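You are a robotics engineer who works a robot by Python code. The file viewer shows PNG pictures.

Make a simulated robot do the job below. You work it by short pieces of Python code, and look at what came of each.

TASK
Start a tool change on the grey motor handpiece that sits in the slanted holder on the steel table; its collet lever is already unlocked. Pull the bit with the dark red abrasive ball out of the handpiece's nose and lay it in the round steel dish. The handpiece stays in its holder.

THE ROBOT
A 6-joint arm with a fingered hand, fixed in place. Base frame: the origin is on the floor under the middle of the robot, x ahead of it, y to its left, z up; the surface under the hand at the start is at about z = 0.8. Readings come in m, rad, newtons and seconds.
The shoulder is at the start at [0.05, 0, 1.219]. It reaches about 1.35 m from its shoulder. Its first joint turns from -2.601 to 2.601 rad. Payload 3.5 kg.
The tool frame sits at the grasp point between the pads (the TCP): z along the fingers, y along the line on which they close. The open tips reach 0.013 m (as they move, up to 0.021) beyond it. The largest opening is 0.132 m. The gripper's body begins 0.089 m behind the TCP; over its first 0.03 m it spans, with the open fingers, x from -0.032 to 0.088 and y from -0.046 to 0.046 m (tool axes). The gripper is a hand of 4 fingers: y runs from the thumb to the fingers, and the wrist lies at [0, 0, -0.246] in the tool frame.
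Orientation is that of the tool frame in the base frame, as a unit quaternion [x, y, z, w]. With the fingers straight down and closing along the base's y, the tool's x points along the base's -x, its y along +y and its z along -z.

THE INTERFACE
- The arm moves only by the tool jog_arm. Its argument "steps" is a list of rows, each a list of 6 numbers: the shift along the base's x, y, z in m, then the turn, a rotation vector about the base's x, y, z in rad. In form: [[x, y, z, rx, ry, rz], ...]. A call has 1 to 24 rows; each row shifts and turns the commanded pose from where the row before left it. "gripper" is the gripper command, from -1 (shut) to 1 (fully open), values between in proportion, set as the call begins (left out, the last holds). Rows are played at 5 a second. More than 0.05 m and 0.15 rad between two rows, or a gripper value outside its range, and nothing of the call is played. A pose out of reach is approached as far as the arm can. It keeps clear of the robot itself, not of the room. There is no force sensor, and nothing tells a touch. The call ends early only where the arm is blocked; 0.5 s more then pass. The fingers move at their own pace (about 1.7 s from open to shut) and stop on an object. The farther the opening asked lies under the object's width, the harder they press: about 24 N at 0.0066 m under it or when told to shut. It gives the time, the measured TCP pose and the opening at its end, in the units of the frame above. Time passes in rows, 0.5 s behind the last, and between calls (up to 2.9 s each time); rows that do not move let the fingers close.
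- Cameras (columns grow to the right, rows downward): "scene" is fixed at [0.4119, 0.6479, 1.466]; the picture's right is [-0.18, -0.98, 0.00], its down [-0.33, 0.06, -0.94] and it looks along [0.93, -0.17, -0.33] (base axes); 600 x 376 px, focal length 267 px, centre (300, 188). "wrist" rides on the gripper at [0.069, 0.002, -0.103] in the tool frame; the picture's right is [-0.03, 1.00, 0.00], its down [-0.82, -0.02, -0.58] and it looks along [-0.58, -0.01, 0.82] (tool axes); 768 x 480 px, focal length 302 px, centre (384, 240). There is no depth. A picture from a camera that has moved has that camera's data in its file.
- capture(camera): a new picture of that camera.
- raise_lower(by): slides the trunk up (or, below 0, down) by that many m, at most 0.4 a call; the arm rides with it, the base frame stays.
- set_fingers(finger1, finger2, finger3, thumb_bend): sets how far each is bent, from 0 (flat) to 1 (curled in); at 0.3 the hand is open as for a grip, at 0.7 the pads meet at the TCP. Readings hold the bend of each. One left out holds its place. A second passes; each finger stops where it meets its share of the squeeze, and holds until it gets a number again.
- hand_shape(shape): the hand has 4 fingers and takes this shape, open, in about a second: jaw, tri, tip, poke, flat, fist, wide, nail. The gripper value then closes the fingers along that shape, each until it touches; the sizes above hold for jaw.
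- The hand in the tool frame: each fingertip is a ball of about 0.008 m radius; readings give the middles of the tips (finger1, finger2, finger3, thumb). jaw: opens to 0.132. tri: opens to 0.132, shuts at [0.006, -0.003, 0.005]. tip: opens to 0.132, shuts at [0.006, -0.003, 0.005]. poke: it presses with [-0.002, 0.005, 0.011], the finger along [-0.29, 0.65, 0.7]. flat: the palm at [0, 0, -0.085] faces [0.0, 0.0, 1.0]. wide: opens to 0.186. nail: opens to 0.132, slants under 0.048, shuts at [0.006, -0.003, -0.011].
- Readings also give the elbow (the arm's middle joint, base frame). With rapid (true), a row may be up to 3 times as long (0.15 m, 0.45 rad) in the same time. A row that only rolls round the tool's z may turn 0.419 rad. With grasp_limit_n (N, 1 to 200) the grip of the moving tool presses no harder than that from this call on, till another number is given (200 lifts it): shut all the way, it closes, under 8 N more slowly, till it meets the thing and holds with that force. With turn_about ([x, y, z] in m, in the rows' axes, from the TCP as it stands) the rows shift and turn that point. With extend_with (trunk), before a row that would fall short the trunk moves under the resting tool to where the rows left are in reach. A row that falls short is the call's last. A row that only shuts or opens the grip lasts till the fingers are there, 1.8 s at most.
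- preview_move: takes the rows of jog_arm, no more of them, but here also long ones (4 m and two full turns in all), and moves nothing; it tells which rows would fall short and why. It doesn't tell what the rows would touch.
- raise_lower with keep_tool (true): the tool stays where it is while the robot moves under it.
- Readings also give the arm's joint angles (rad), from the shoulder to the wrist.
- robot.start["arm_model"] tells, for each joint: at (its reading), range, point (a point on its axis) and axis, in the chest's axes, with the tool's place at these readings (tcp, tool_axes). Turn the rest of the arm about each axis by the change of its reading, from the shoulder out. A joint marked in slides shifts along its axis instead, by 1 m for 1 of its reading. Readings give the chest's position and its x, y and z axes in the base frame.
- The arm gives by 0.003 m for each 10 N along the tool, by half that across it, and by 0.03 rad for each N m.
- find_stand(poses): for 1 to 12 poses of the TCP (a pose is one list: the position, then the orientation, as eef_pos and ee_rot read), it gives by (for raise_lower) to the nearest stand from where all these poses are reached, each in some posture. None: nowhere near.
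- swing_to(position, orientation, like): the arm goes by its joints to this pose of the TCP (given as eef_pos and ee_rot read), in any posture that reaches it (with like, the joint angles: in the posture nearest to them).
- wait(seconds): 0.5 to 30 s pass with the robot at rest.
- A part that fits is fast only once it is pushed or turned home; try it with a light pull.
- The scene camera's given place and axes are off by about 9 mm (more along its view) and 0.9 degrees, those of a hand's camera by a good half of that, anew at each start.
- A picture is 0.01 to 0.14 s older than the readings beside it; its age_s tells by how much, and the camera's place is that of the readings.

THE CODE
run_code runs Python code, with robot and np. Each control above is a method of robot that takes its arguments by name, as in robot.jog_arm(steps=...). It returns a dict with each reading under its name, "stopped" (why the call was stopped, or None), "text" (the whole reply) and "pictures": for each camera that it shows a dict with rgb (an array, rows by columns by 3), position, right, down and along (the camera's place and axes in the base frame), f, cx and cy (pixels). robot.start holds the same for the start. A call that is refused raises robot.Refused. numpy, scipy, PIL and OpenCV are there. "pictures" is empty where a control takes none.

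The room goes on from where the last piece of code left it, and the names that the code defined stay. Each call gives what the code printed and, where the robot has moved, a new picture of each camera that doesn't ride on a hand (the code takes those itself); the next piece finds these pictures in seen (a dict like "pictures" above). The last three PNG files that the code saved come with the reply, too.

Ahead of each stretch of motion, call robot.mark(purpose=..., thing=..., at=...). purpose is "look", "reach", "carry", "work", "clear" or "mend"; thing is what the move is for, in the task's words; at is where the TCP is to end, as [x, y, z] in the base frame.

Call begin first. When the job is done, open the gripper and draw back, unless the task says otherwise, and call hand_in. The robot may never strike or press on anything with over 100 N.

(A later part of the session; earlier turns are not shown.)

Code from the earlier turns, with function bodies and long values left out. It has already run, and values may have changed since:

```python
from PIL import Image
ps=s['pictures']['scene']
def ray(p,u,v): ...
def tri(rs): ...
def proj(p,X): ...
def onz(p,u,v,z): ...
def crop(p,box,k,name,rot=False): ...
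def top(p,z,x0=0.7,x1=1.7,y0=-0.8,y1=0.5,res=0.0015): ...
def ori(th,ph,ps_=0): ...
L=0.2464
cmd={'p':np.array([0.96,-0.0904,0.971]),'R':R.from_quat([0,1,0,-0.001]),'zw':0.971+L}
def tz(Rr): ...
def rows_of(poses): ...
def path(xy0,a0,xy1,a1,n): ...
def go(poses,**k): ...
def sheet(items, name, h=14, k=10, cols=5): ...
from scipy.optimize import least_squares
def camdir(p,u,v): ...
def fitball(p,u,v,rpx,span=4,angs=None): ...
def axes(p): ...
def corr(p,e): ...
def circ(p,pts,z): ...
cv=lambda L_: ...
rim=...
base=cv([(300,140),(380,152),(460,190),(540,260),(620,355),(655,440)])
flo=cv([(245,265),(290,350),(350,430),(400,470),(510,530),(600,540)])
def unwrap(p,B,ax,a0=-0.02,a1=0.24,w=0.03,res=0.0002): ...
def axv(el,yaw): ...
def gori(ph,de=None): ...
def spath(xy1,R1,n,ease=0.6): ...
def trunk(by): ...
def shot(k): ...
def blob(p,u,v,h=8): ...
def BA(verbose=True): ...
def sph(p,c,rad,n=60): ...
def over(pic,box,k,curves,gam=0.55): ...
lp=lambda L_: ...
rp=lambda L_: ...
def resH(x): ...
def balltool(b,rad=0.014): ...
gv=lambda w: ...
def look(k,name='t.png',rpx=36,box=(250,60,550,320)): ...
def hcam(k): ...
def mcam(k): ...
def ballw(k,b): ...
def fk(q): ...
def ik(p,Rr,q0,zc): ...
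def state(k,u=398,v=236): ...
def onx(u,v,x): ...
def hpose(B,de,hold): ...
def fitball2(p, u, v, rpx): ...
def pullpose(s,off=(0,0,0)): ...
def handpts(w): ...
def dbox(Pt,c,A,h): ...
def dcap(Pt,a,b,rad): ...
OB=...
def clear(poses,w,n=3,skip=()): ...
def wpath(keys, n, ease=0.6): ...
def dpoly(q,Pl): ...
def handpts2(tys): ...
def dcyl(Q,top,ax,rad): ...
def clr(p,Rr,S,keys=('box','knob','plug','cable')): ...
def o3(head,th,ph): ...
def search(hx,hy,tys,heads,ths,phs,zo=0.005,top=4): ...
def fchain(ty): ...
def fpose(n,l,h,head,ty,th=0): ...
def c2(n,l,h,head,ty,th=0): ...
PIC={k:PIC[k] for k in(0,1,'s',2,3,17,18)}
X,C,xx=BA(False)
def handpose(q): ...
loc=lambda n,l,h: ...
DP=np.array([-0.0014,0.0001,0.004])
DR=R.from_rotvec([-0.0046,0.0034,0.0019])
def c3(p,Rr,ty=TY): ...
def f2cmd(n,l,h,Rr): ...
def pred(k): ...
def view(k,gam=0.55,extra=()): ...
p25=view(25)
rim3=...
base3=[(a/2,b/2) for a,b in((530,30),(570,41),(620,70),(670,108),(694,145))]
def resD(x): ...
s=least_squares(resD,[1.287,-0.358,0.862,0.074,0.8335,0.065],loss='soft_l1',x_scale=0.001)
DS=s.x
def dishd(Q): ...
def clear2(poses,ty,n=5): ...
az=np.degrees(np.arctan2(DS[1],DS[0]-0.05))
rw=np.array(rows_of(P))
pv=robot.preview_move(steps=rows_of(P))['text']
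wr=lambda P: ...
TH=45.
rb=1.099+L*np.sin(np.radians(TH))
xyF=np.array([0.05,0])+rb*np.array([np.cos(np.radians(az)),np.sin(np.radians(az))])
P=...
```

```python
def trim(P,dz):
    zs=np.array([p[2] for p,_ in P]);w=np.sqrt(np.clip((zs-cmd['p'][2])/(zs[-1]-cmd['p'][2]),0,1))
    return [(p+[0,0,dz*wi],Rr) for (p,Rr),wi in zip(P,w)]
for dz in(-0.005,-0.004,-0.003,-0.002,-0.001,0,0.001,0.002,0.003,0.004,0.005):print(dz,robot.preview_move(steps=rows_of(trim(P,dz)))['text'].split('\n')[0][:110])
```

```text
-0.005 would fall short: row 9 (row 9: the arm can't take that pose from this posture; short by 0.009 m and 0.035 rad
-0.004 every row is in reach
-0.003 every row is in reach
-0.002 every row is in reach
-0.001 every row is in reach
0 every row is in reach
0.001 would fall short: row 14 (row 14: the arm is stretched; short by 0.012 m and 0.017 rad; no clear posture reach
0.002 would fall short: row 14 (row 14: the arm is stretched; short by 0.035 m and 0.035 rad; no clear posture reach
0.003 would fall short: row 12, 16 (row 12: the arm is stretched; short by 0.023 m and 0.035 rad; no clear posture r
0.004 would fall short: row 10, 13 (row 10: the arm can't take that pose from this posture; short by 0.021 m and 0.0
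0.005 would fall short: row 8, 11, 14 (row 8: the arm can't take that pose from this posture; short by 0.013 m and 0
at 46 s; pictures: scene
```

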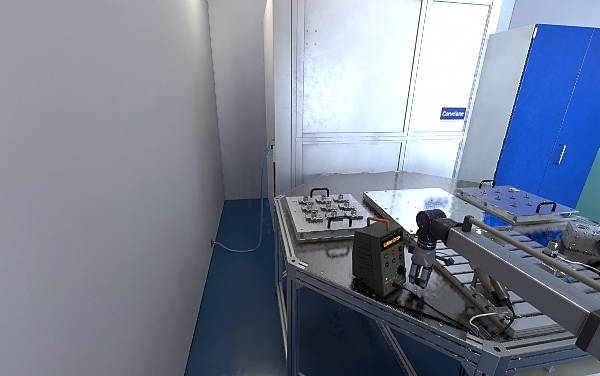

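```python
P=trim(P,-0.002)
robot.mark(purpose='carry',thing='bit with the dark red abrasive ball',at=[float(xyF[0]),float(xyF[1]),0.866])
r=go(P);cmd['zw']-=0.002;p26=shot(26);H=pred(26)
ring=lambda H,z,rad:[proj(H,[DS[0]+rad*np.cos(t),DS[1]+rad*np.sin(t),z]) for t in np.linspace(0,2*np.pi,90)]
Image.fromarray(over(p26,(0,0,768,480),2,[(ring(H,DS[2],DS[3]),(255,0,0)),(ring(H,DS[4]+0.002,DS[5]-0.002),(0,255,0))],gam=0.8)).save('w.png')
Image.fromarray(np.hstack([over(p,(335,175,455,295),5,[],gam=0.5) for p in(p25,p26)])).save('t.png')
crop(robot.capture(camera='scene')['pictures']['scene'],(440,190,580,310),9,'s.png')
```

```text
time_s: 51.1
eef_pos: [1.2732, -0.3554, 0.9058]
ee_rot: [0.131, 0.916, -0.055, 0.374]
grip_width: 0.0
shape: jaw
bend: [0.7, 0.7, 0.71, 0.7]
fingertips: [[0.018, 0.0078, 0.0062], [-0.0172, 0.0066, 0.005], [-0.0184, -0.0068, 0.0048], [0.0185, -0.0054, 0.0072]]
joint angles: [0.281, 0.0, 0.302, 0.318, -0.005, -0.794, -1.567]
elbow: [1.012, -0.2753, 1.0809]
joints allow a turn about the tool's z of: [4.538, -1.396]
trunk travel left (down, up): [-0.747, 0.223]
chest position: [-0.0003, 0.0015, 1.0817]
chest axes: [[1.0, 0.0, 0.0], [0.0, 1.0, -0.0001], [0.0, 0.0001, 1.0]]
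cmd [ 1.2732 -0.3536  0.9035] rot err [ 0.0001  0.0101 -0.0038]
at 51 s; pictures: scene, w.png, t.png, s.png
```

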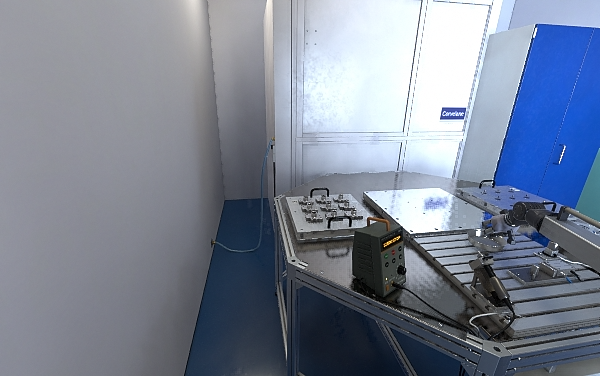

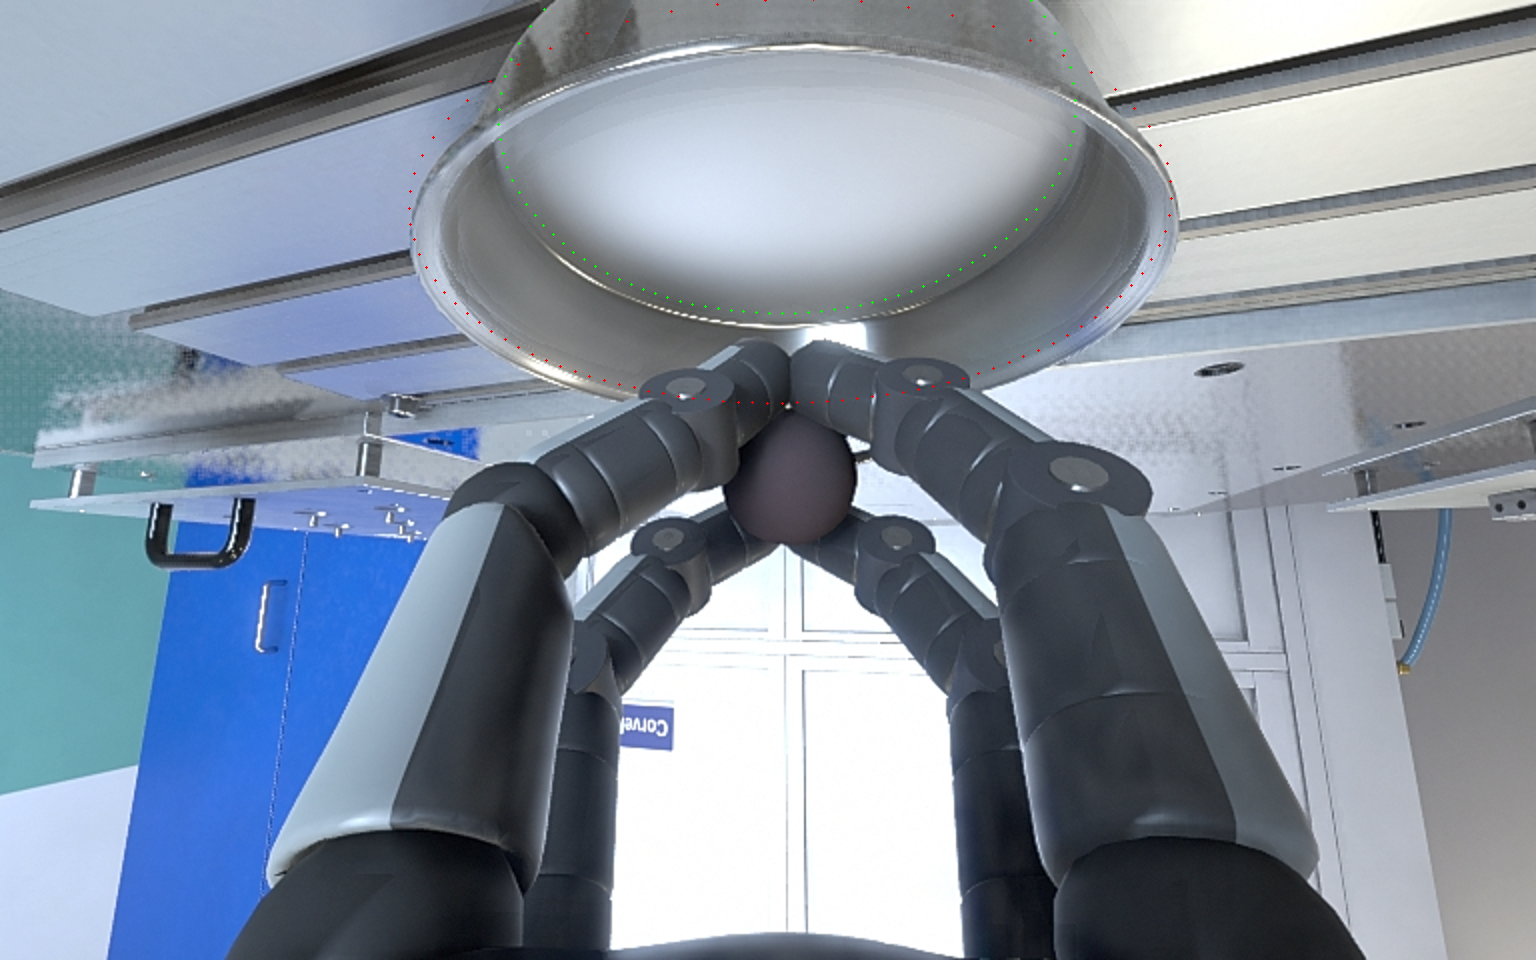

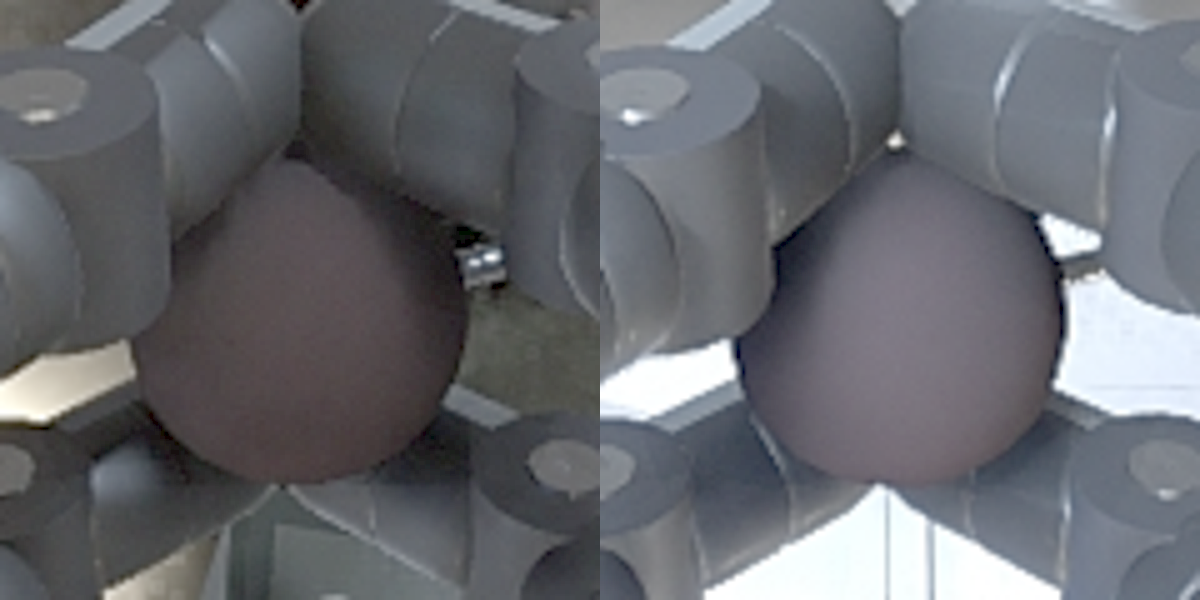

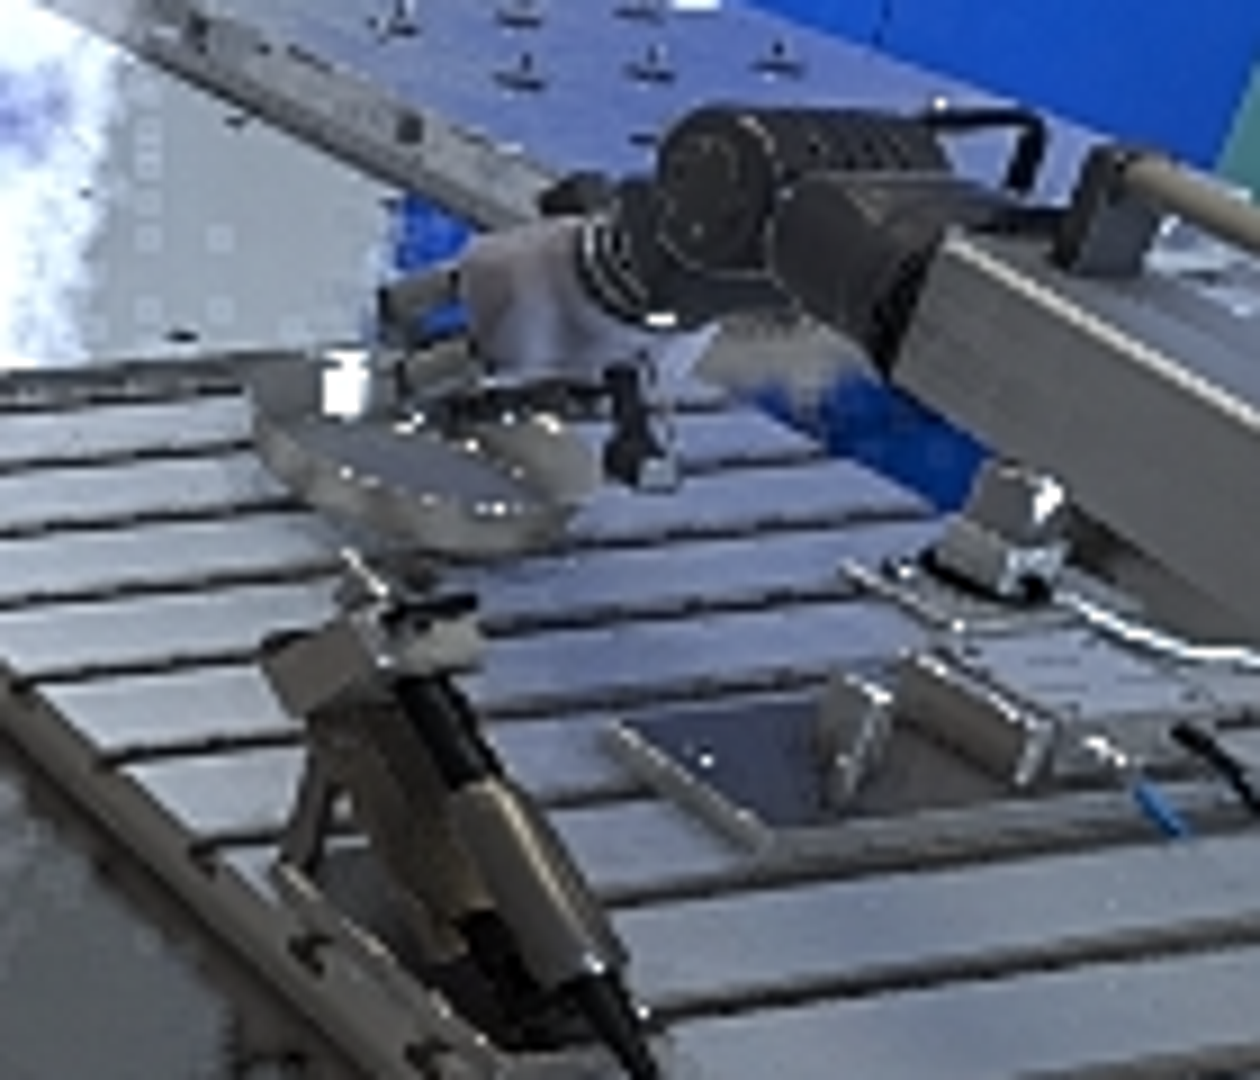

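```python
PIC={k:PIC[k] for k in(0,1,'s',2,3,17,18,26)}
q=corr(p26,xx[:6]);print({n:(proj(q,X[n])*2).round(0).tolist() for n in 'ABCDE'})
for n in 'ABCDE':
    uv=proj(q,X[n])
    if n in 'AB' and 10<uv[0]<758:
        print(n,blob(p26,*uv,h=16))
rim26=[(a/2,b/2) for a,b in((640,60),(720,47),(800,45),(900,50),(1000,70),(1080,102),(1140,147),(1170,205),(1163,262),(1118,320),(1050,360),(580,385),(500,345),(440,290),(419,240),(440,180),(500,125),(560,88))]
flo26=[(a/2,b/2) for a,b in((498,160),(520,220),(570,267),(640,302),(720,323),(790,327),(900,315),(1000,265),(1060,205),(1088,140))]
Image.fromarray(over(p26,(190,0,700,240),3,[(rim26,(255,0,0)),(flo26,(0,255,0)),([proj(q,X[n]) for n in 'ABCDE'],(255,0,255))],gam=1.0)).save('w.png')
def fitD(q):
    CC=dict(C);CC[26]=q
    def f(x):
        rr=[]
        for k,pts,z,rad,w in((1,rim,x[2],x[3],1),(3,rim3,x[2],x[3],1),(26,rim26,x[2],x[3],1),(1,flo,x[4],x[5],1),(26,flo26,x[4],x[5],1)):
            Cc=np.array([[x[0]+rad*np.cos(t),x[1]+rad*np.sin(t),z] for t in np.linspace(0,2*np.pi,73)]);U=np.array([proj(CC[k],c) for c in Cc])
            rr+=[w*dpoly(np.array(u),U) for u in pts]
        return np.array(rr)
    s=least_squares(f,[1.283,-0.357,0.866,0.074,0.838,0.062],loss='soft_l1',x_scale=0.001);return s.x,np.abs(s.fun).mean()
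x,e=fitD(q);print(x.round(4),e);ph,Rh=handpose(q);print('hand',ph.round(4),(Rh*cmd['R'].inv()).as_rotvec().round(4))
print('lowest tip above floor',(ph+Rh.apply([0.018,0,0.0065]))[2]-0.008-x[4])
```

```text
{'A': [1688.0, 323.0], 'B': [1224.0, 367.0], 'C': [1412.0, 424.0], 'D': [888.0, 398.0], 'E': [634.0, 423.0]}
B (np.float64(610.28), np.float64(184.73))
[ 1.2785 -0.3528  0.8703  0.0737  0.8415  0.0641] 0.9364528499673254
hand [ 1.2685 -0.3521  0.9067] [ 0.0014  0.0098 -0.0022]
lowest tip above floor 0.03996182805031978
at 51 s; pictures: w.png
```

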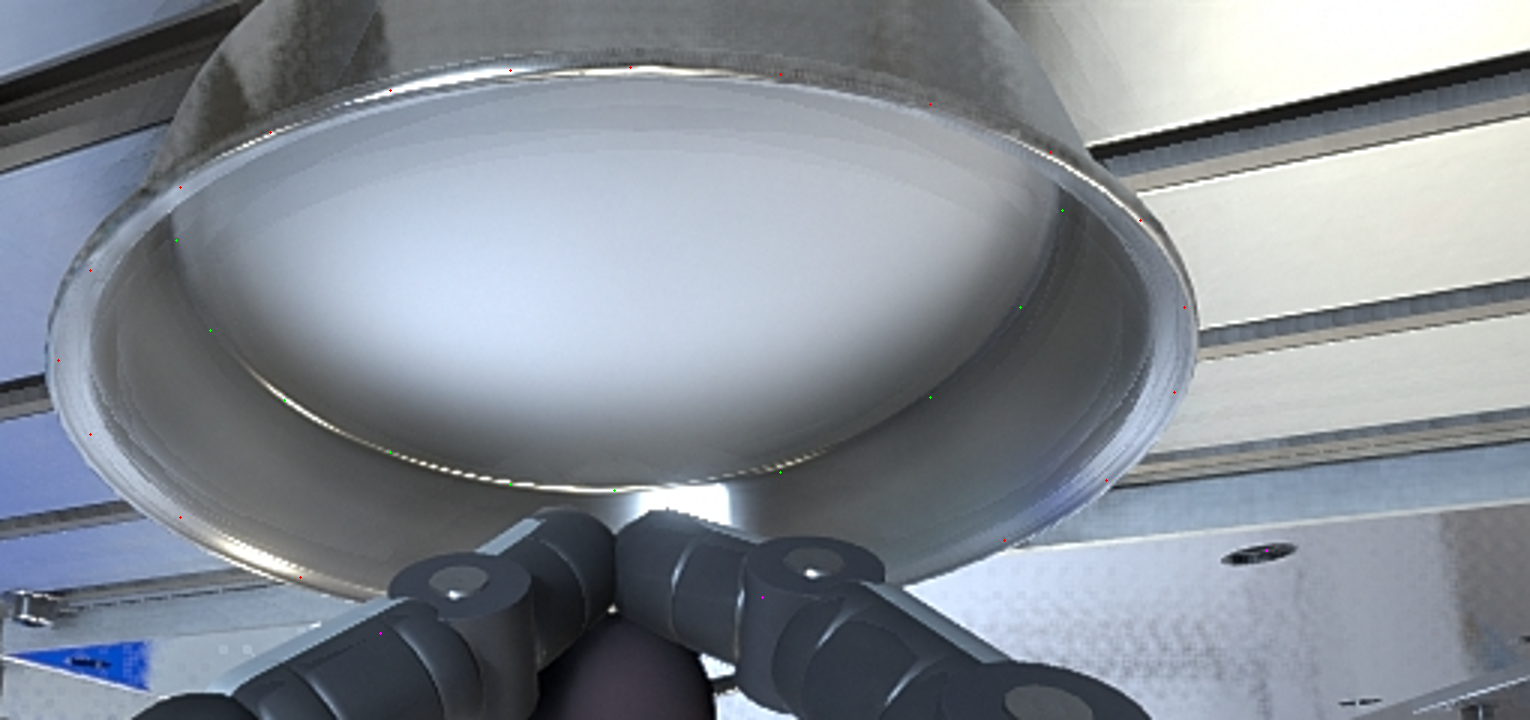

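```python
DS=np.array([x[0],x[1],x[2],x[3],x[4]-0.002,x[5]+0.001]);DP=ph-cmd['p']+[0.0015,0,0];DR=Rh*cmd['R'].inv()
for ty in(0.008,0.02):print(clear2([(cmd['p']-[0,0,0.037],cmd['R'])],ty,3))
S=handpts2([0.02]*4);Q=cmd['p']-[0,0,0.037]+DP+Rh.apply(S[:,:3]);print('rim',(np.hypot(np.linalg.norm(Q[:,:2]-DS[:2],axis=1)-DS[3],Q[:,2]-DS[2])-S[:,3]).min())
r=trunk(-0.037);p27=shot(27)
Image.fromarray(over(p27,(0,0,768,480),2,[],gam=0.8)).save('w.png')
Image.fromarray(over(p27,(270,110,520,310),5,[],gam=0.8)).save('t.png')
crop(robot.capture(camera='scene')['pictures']['scene'],(455,205,535,270),14,'s.png')
```

```text
[('dish', (0.004, 0, [0.018, 0.008, 0.005])), ('plate', (0.0125, 0, [0.018, 0.008, 0.005])), ('fixture', (0.0291, 0, [0.08, -0.015, -0.115]))]
[('dish', (0.004, 0, [0.018, 0.02, 0.005])), ('plate', (0.0125, 0, [0.018, 0.02, 0.005])), ('fixture', (0.0291, 0, [0.08, -0.015, -0.115]))]
rim 0.006430614307576842
time_s: 52.1
eef_pos: [1.2727, -0.3543, 0.87]
ee_rot: [0.131, 0.916, -0.055, 0.374]
grip_width: 0.0
shape: jaw
bend: [0.7, 0.7, 0.71, 0.7]
fingertips: [[0.018, 0.0078, 0.0062], [-0.0172, 0.0066, 0.005], [-0.0184, -0.0068, 0.0048], [0.0186, -0.0042, 0.0051]]
joint angles: [0.281, 0.0, 0.304, 0.318, -0.007, -0.796, -1.566]
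elbow: [1.0121, -0.2771, 1.0463]
trunk travel left (down, up): [-0.71, 0.26]
chest position: [-0.0012, -0.0005, 1.0462]
chest axes: [[1.0, 0.0, 0.0005], [0.0, 1.0, -0.0001], [-0.0005, 0.0001, 1.0]]
cmd [ 1.2732 -0.3536  0.8665]
at 52 s; pictures: scene, w.png, t.png, s.png
```

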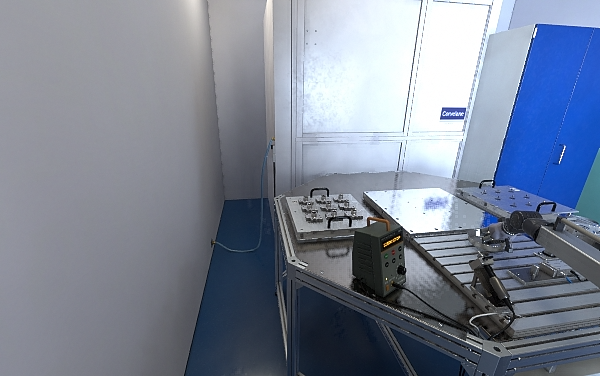

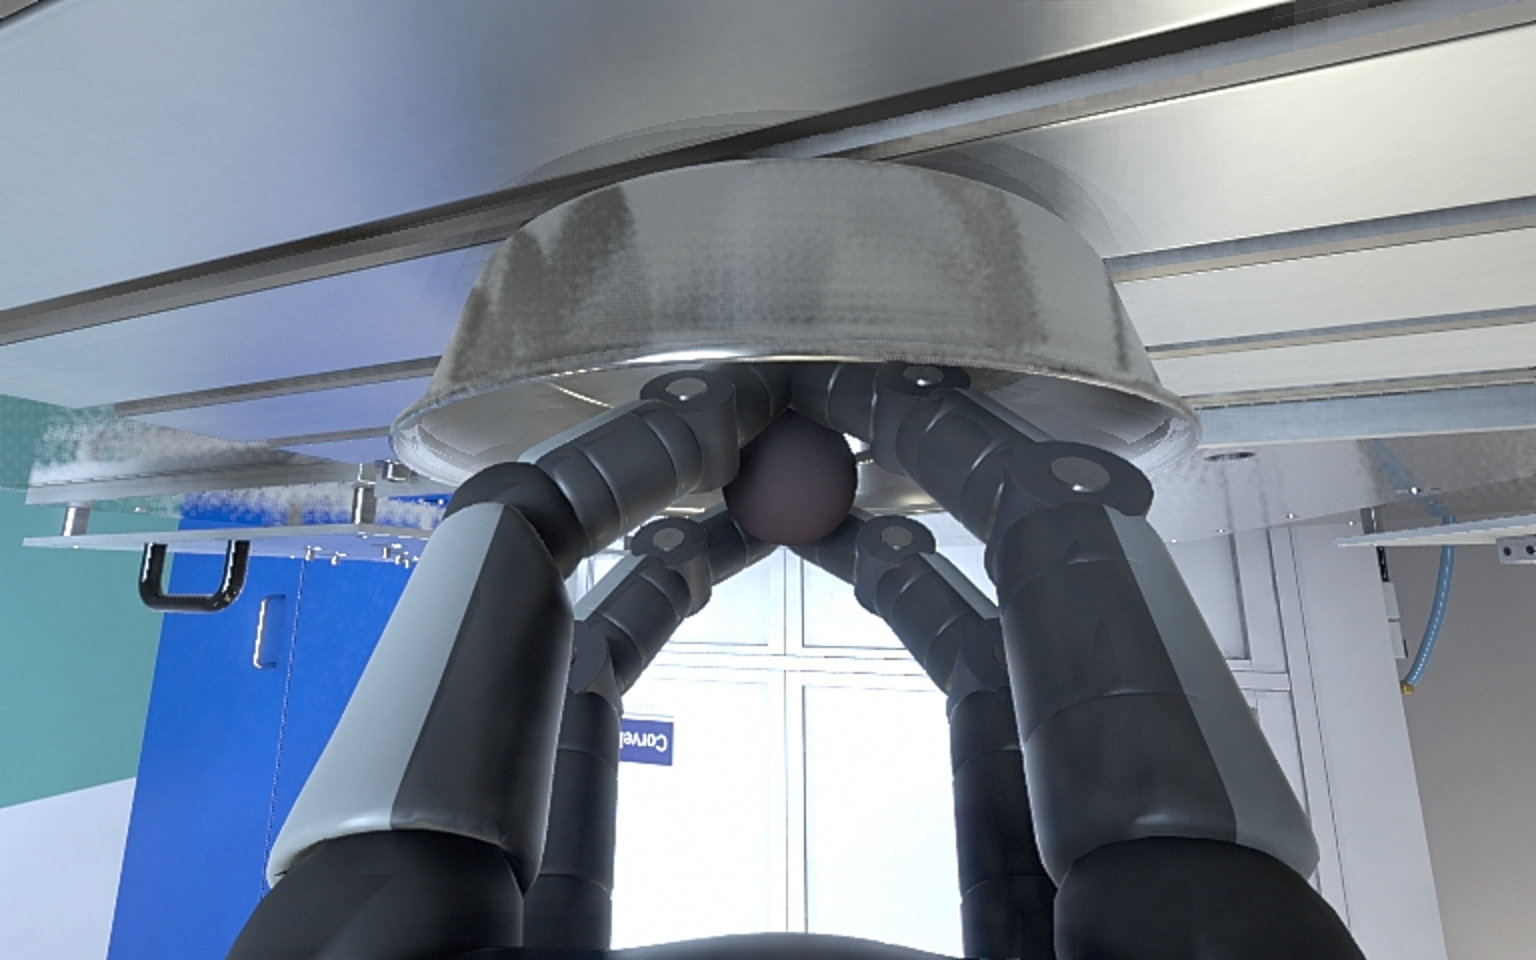

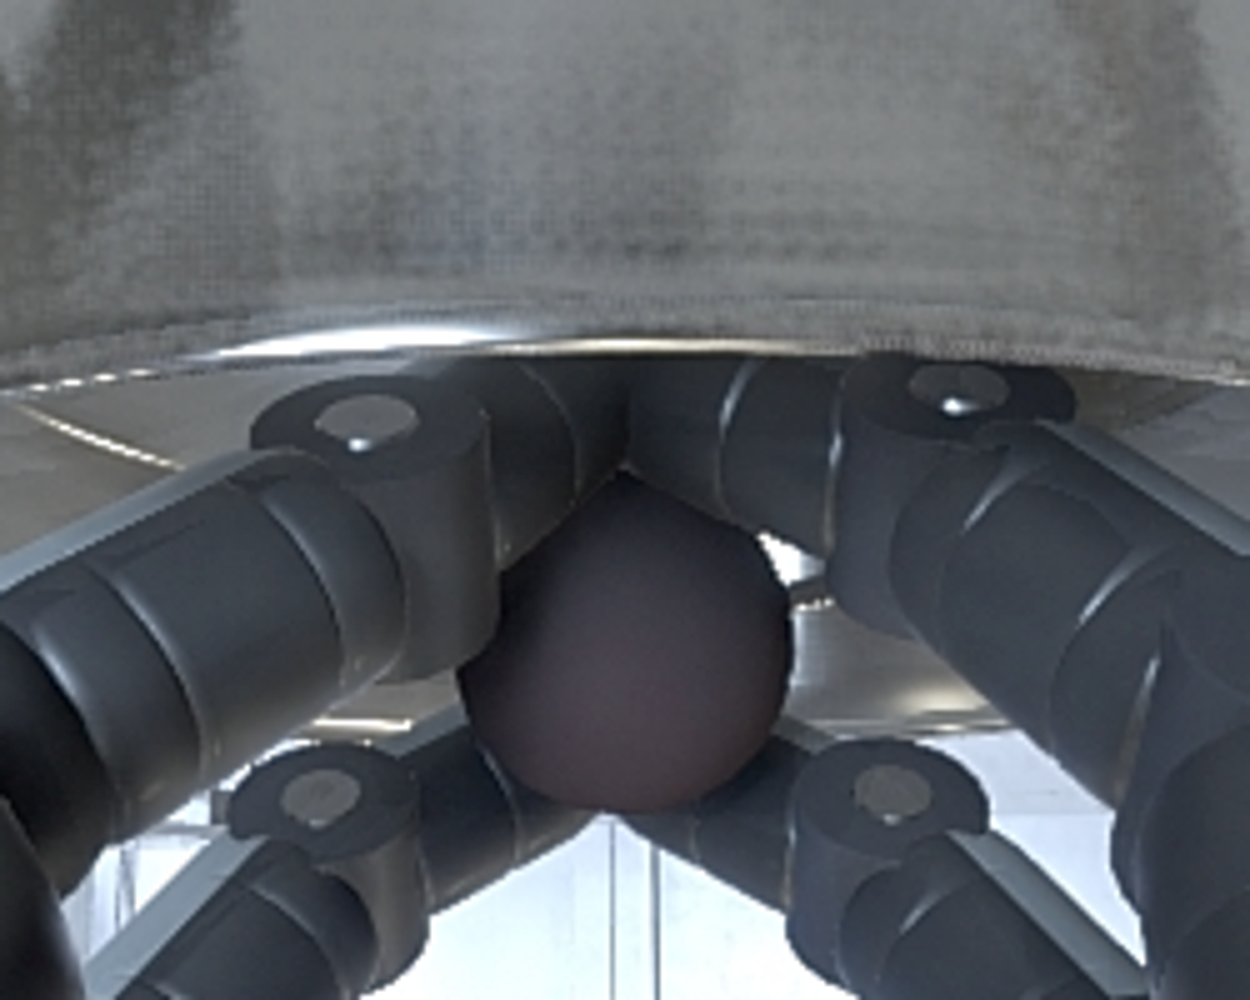

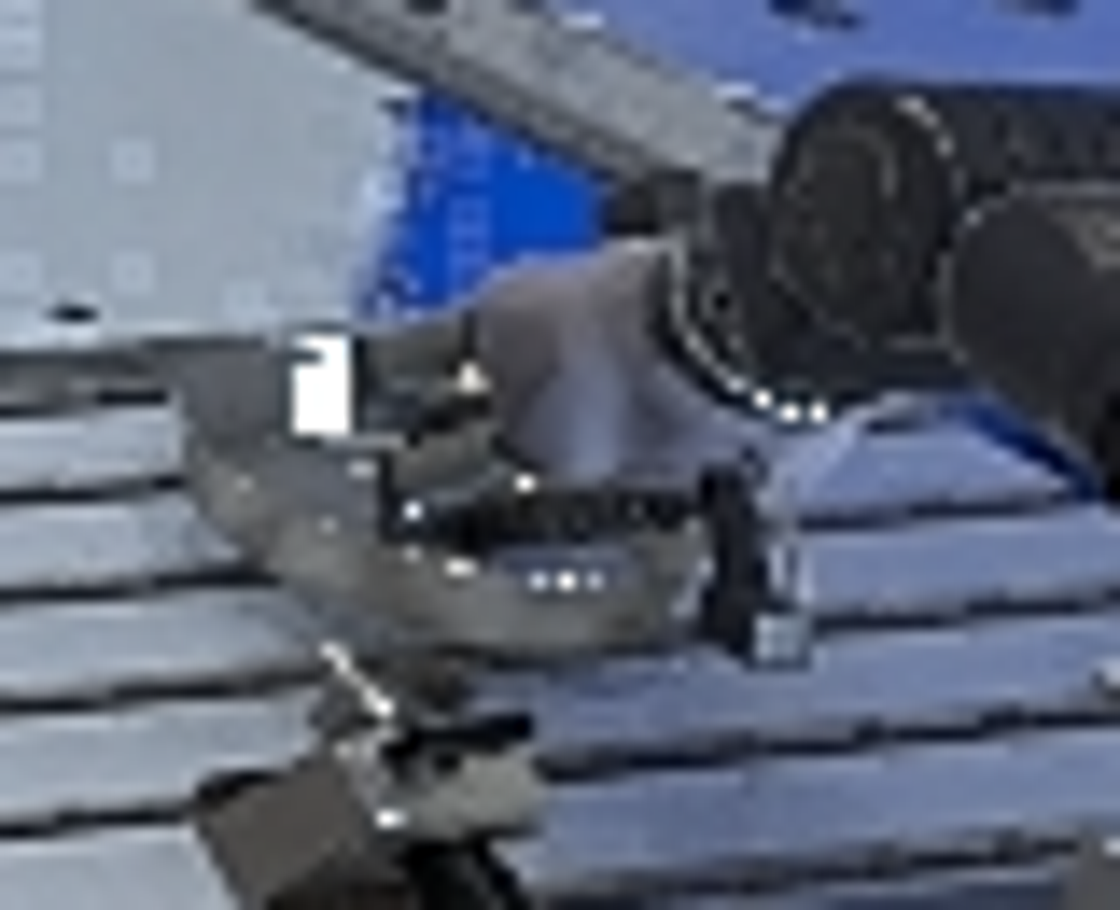

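```python
robot.mark(purpose='clear',thing='bit with the dark red abrasive ball',at=[float(a) for a in cmd['p']])
r=robot.jog_arm(steps=[[0,0,0,0,0,0]]*4,gripper=gv(0.030));print(r['text']);p28=shot(28)
Image.fromarray(over(p28,(190,90,620,330),3,[],gam=0.7)).save('w.png')
crop(robot.capture(camera='scene')['pictures']['scene'],(455,205,535,270),14,'s.png')
```

```text
time_s: 54.0
eef_pos: [1.2728, -0.3541, 0.87]
ee_rot: [0.13, 0.916, -0.054, 0.376]
grip_width: 0.0285
shape: jaw
bend: [0.63, 0.63, 0.64, 0.61]
fingertips: [[0.0184, 0.0185, 0.003], [-0.0184, 0.0206, 0.0044], [-0.0174, -0.0189, 0.0038], [0.0179, -0.0203, 0.0054]]
joint angles: [0.281, 0.0, 0.304, 0.318, -0.005, -0.792, -1.566]
elbow: [1.011, -0.2763, 1.0448]
joints allow a turn about the tool's z of: [4.538, -1.396]
trunk travel left (down, up): [-0.71, 0.26]
chest position: [-0.0008, 0.0011, 1.0441]
chest axes: [[1.0, 0.0, 0.0004], [0.0, 1.0, -0.0001], [-0.0004, 0.0001, 1.0]]
at 54 s; pictures: scene, w.png, s.png
```

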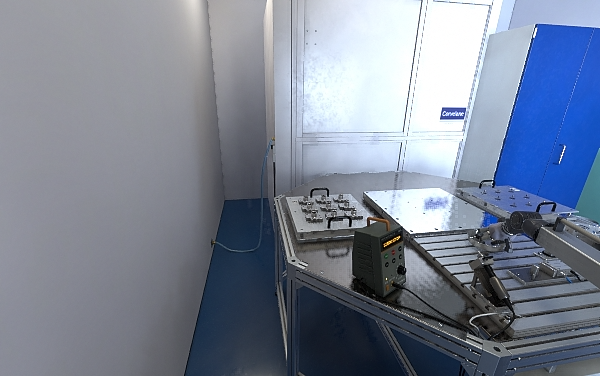

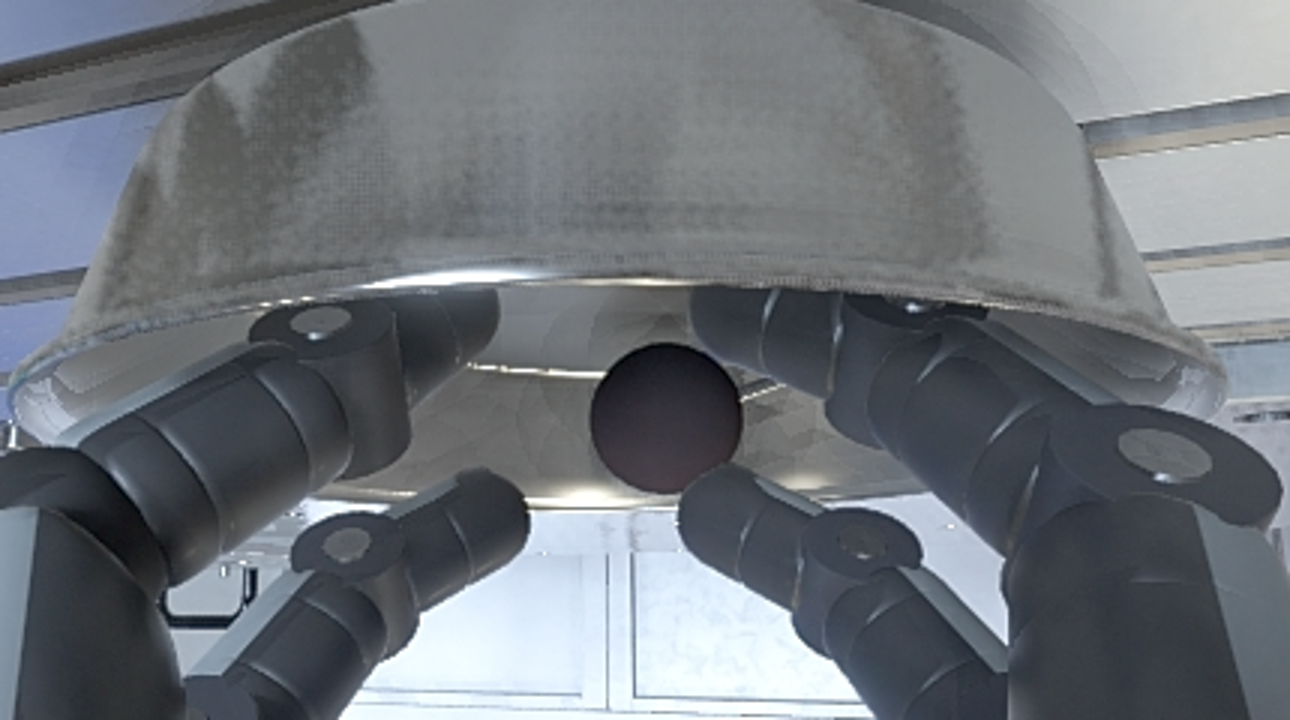

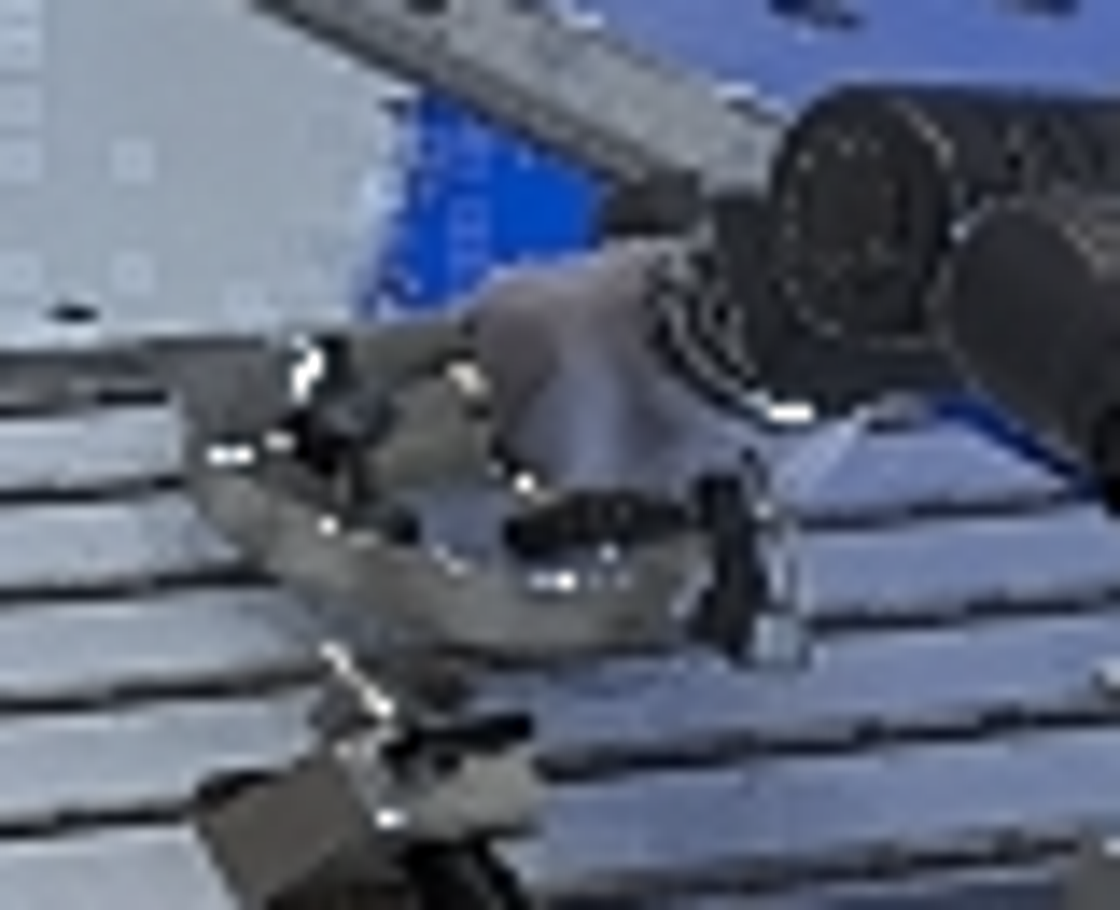

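```python
xyB=np.array([0.05,0])+1.15*np.array([np.cos(np.radians(az)),np.sin(np.radians(az))])
robot.mark(purpose='clear',thing='bit with the dark red abrasive ball',at=[float(xyB[0]),float(xyB[1]),0.96])
r=trunk(0.125)
P=spath(xyB,ori(33,0,az),6);print(clear2(P,0.074,3));pv=robot.preview_move(steps=rows_of(P))['text'];print(pv)
if pv.startswith('every row'): r=go(P,gripper=1)
p29=shot(29);ps3=robot.capture(camera='scene')['pictures']['scene']
Image.fromarray(over(p29,(0,0,768,480),2,[],gam=0.8)).save('w.png')
Image.fromarray(np.hstack([over(p,(345,205,525,335),5,[],gam=0.75) for p in(ps,ps3)])).save('s.png')
```

```text
time_s: 55.8
eef_pos: [1.2726, -0.3546, 0.9954]
ee_rot: [0.131, 0.916, -0.055, 0.375]
grip_width: 0.0299
shape: jaw
bend: [0.61, 0.61, 0.61, 0.61]
fingertips: [[0.0177, 0.0224, 0.0052], [-0.0177, 0.023, 0.0043], [-0.018, -0.0227, 0.0047], [0.0181, -0.0234, 0.0048]]
joint angles: [0.281, 0.0, 0.304, 0.318, -0.007, -0.794, -1.566]
elbow: [1.0111, -0.2773, 1.1737]
trunk travel left (down, up): [-0.835, 0.135]
chest position: [-0.0002, -0.0008, 1.1708]
chest axes: [[1.0, 0.0, 0.0002], [0.0, 1.0, 0.0], [-0.0002, 0.0, 1.0]]
cmd [ 1.2732 -0.3536  0.9915]
[('fixture', (0.0548, 5, [0.018, -0.074, 0.005])), ('dish', (0.0862, 3, [0.008, 0.038, 0.013])), ('plate', (0.1073, 5, [0.018, 0.074, 0.005]))]
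every row is in reach
fingertips at the last pose, as now bent (base frame): [[1.149, -0.295, 0.948], [1.178, -0.303, 0.967], [1.165, -0.347, 0.967], [1.136, -0.339, 0.948]]
time_s: 57.3
eef_pos: [1.1544, -0.3217, 0.9628]
ee_rot: [0.135, 0.95, -0.043, 0.277]
grip_width: 0.1307
shape: jaw
bend: [0.29, 0.3, 0.3, 0.31]
fingertips: [[0.0179, 0.0748, 0.0046], [-0.0182, 0.0751, 0.0055], [-0.0182, -0.0735, 0.0043], [0.0183, -0.0735, 0.0049]]
joint angles: [0.281, 0.0, 0.262, 0.276, -0.007, -1.002, -1.567]
elbow: [0.9304, -0.2573, 1.1686]
joints allow a turn about the tool's z of: [4.538, -1.396]
trunk travel left (down, up): [-0.835, 0.135]
chest position: [-0.0018, -0.0002, 1.1704]
chest axes: [[1.0, 0.0, 0.0001], [0.0, 1.0, 0.0], [-0.0001, 0.0, 1.0]]
cmd [ 1.1548 -0.3194  0.9591] rot err [-0.0045  0.0092 -0.003 ]
at 57 s; pictures: scene, w.png, s.png
```

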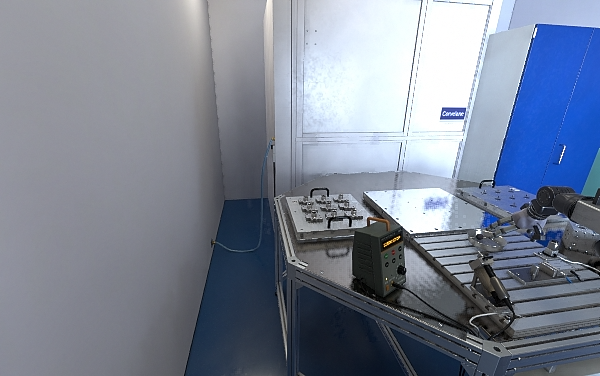

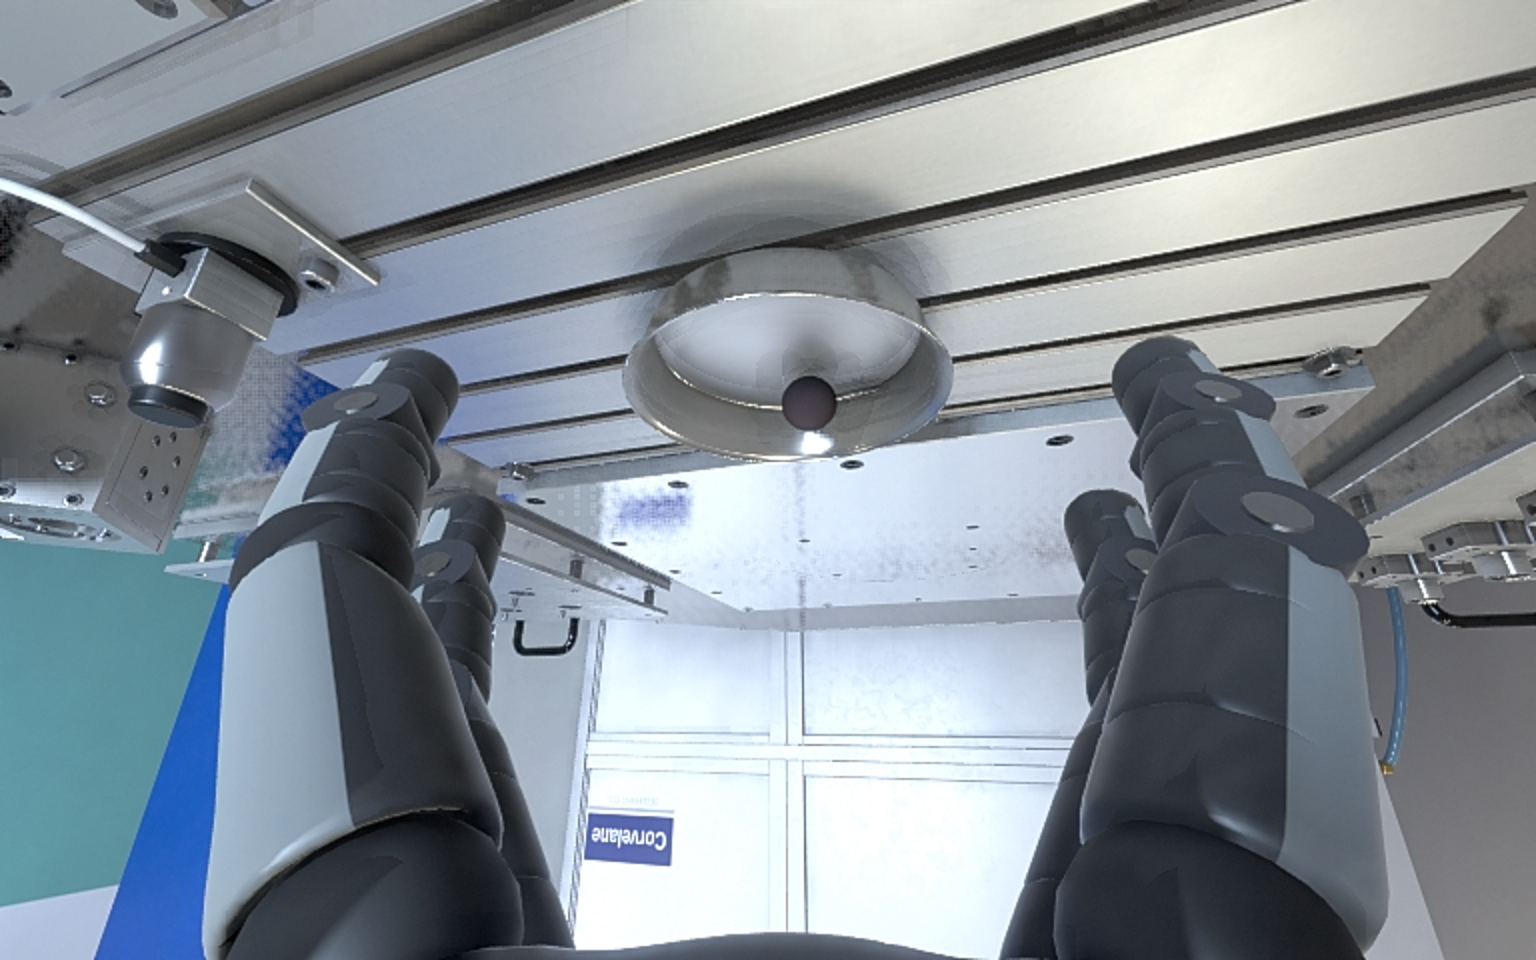

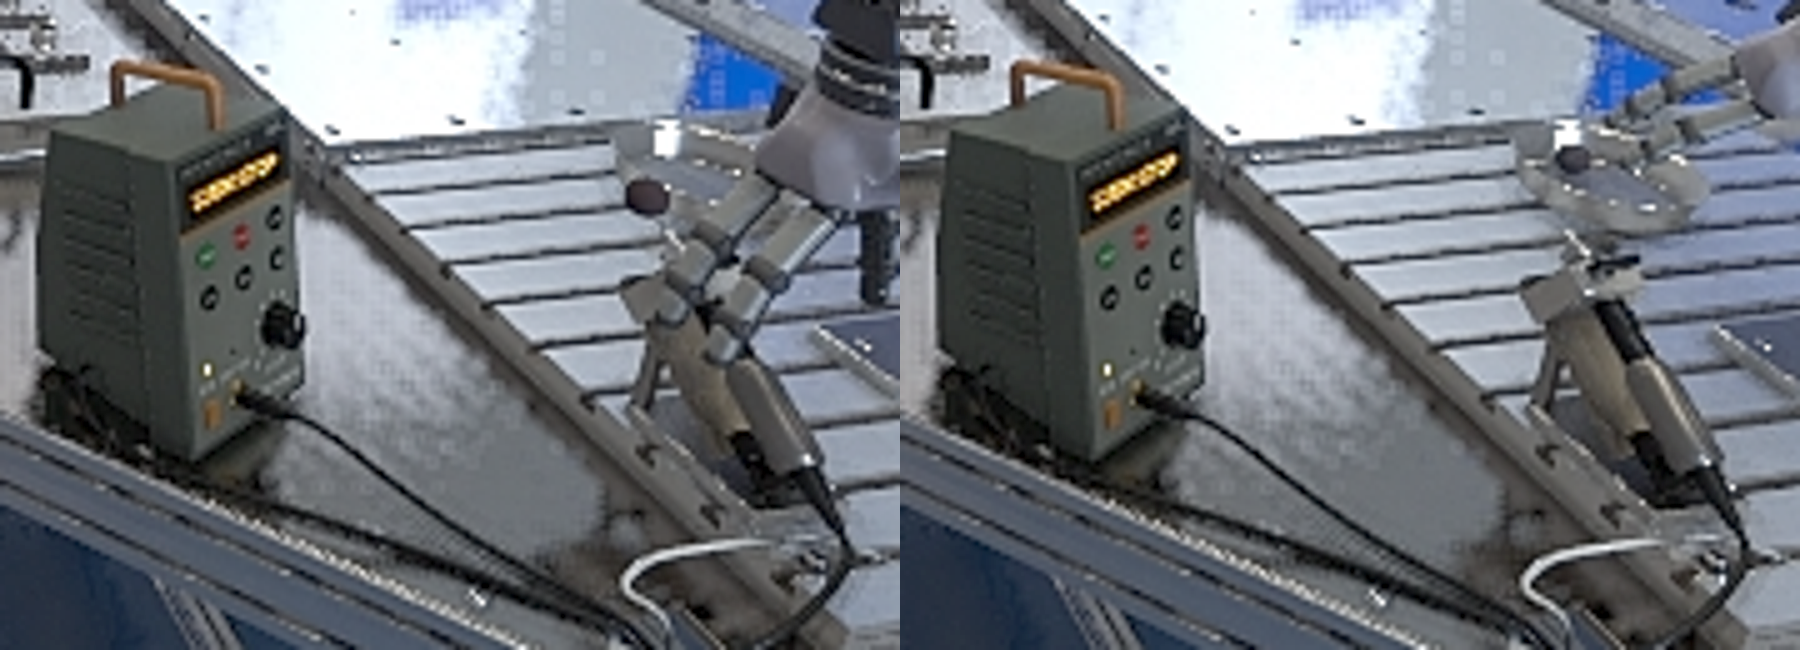

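```python
robot.wait(seconds=1.0);p30=shot(30)
Image.fromarray(np.hstack([over(p,(375,160,465,235),9,[],gam=0.9) for p in(p29,p30)])).save('t.png')
q=corr(p30,xx[:6]);bf=onz(q,404.7,201.5,x[4]+0.014);print(bf,'from dish centre',np.linalg.norm(bf[:2]-x[:2]))
```

```text
[ 1.31247935 -0.35021208  0.85545306] from dish centre 0.03403976809565317
at 58 s; pictures: scene, t.png
```

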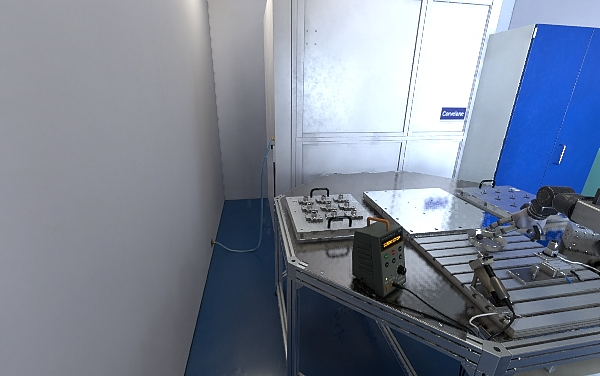

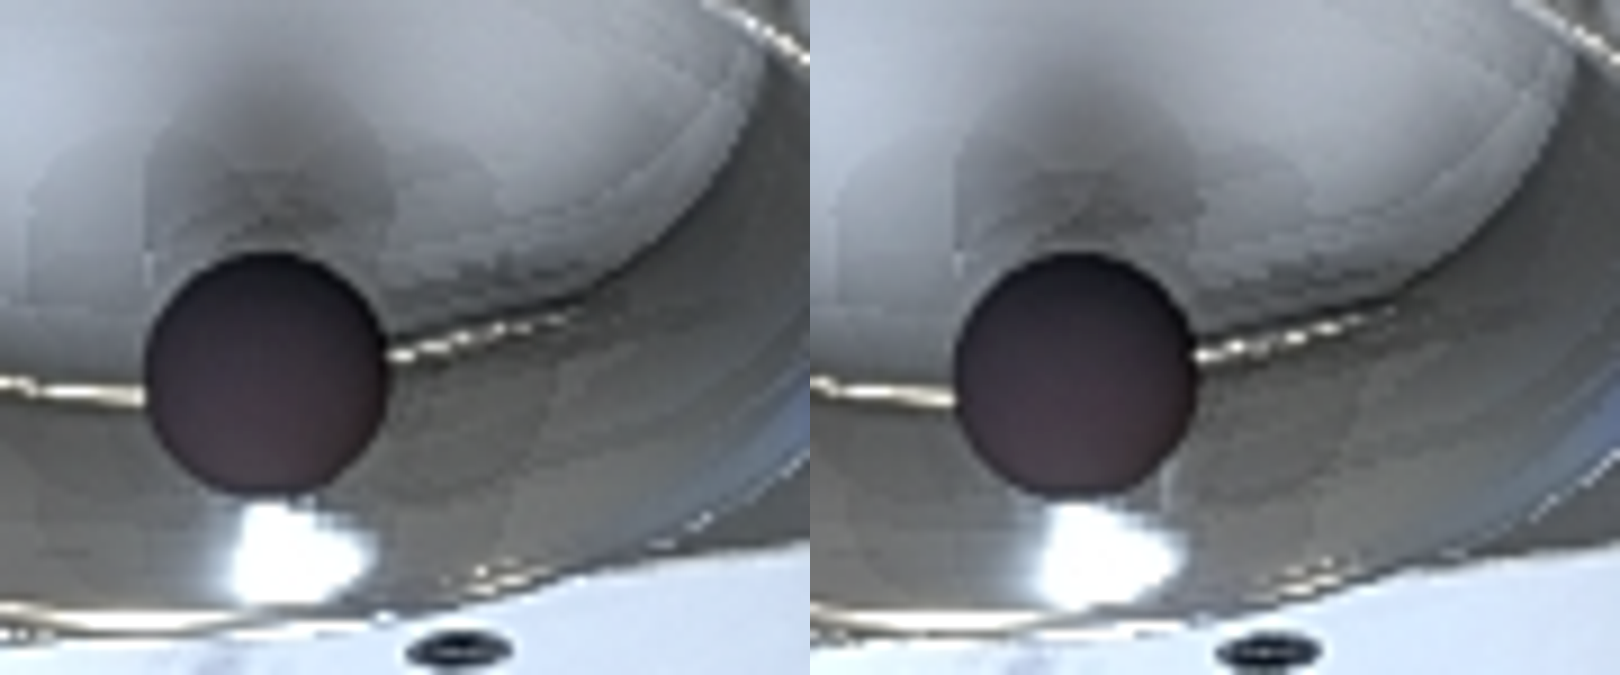

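Request:
hand_in()

```text
Handed in.
```

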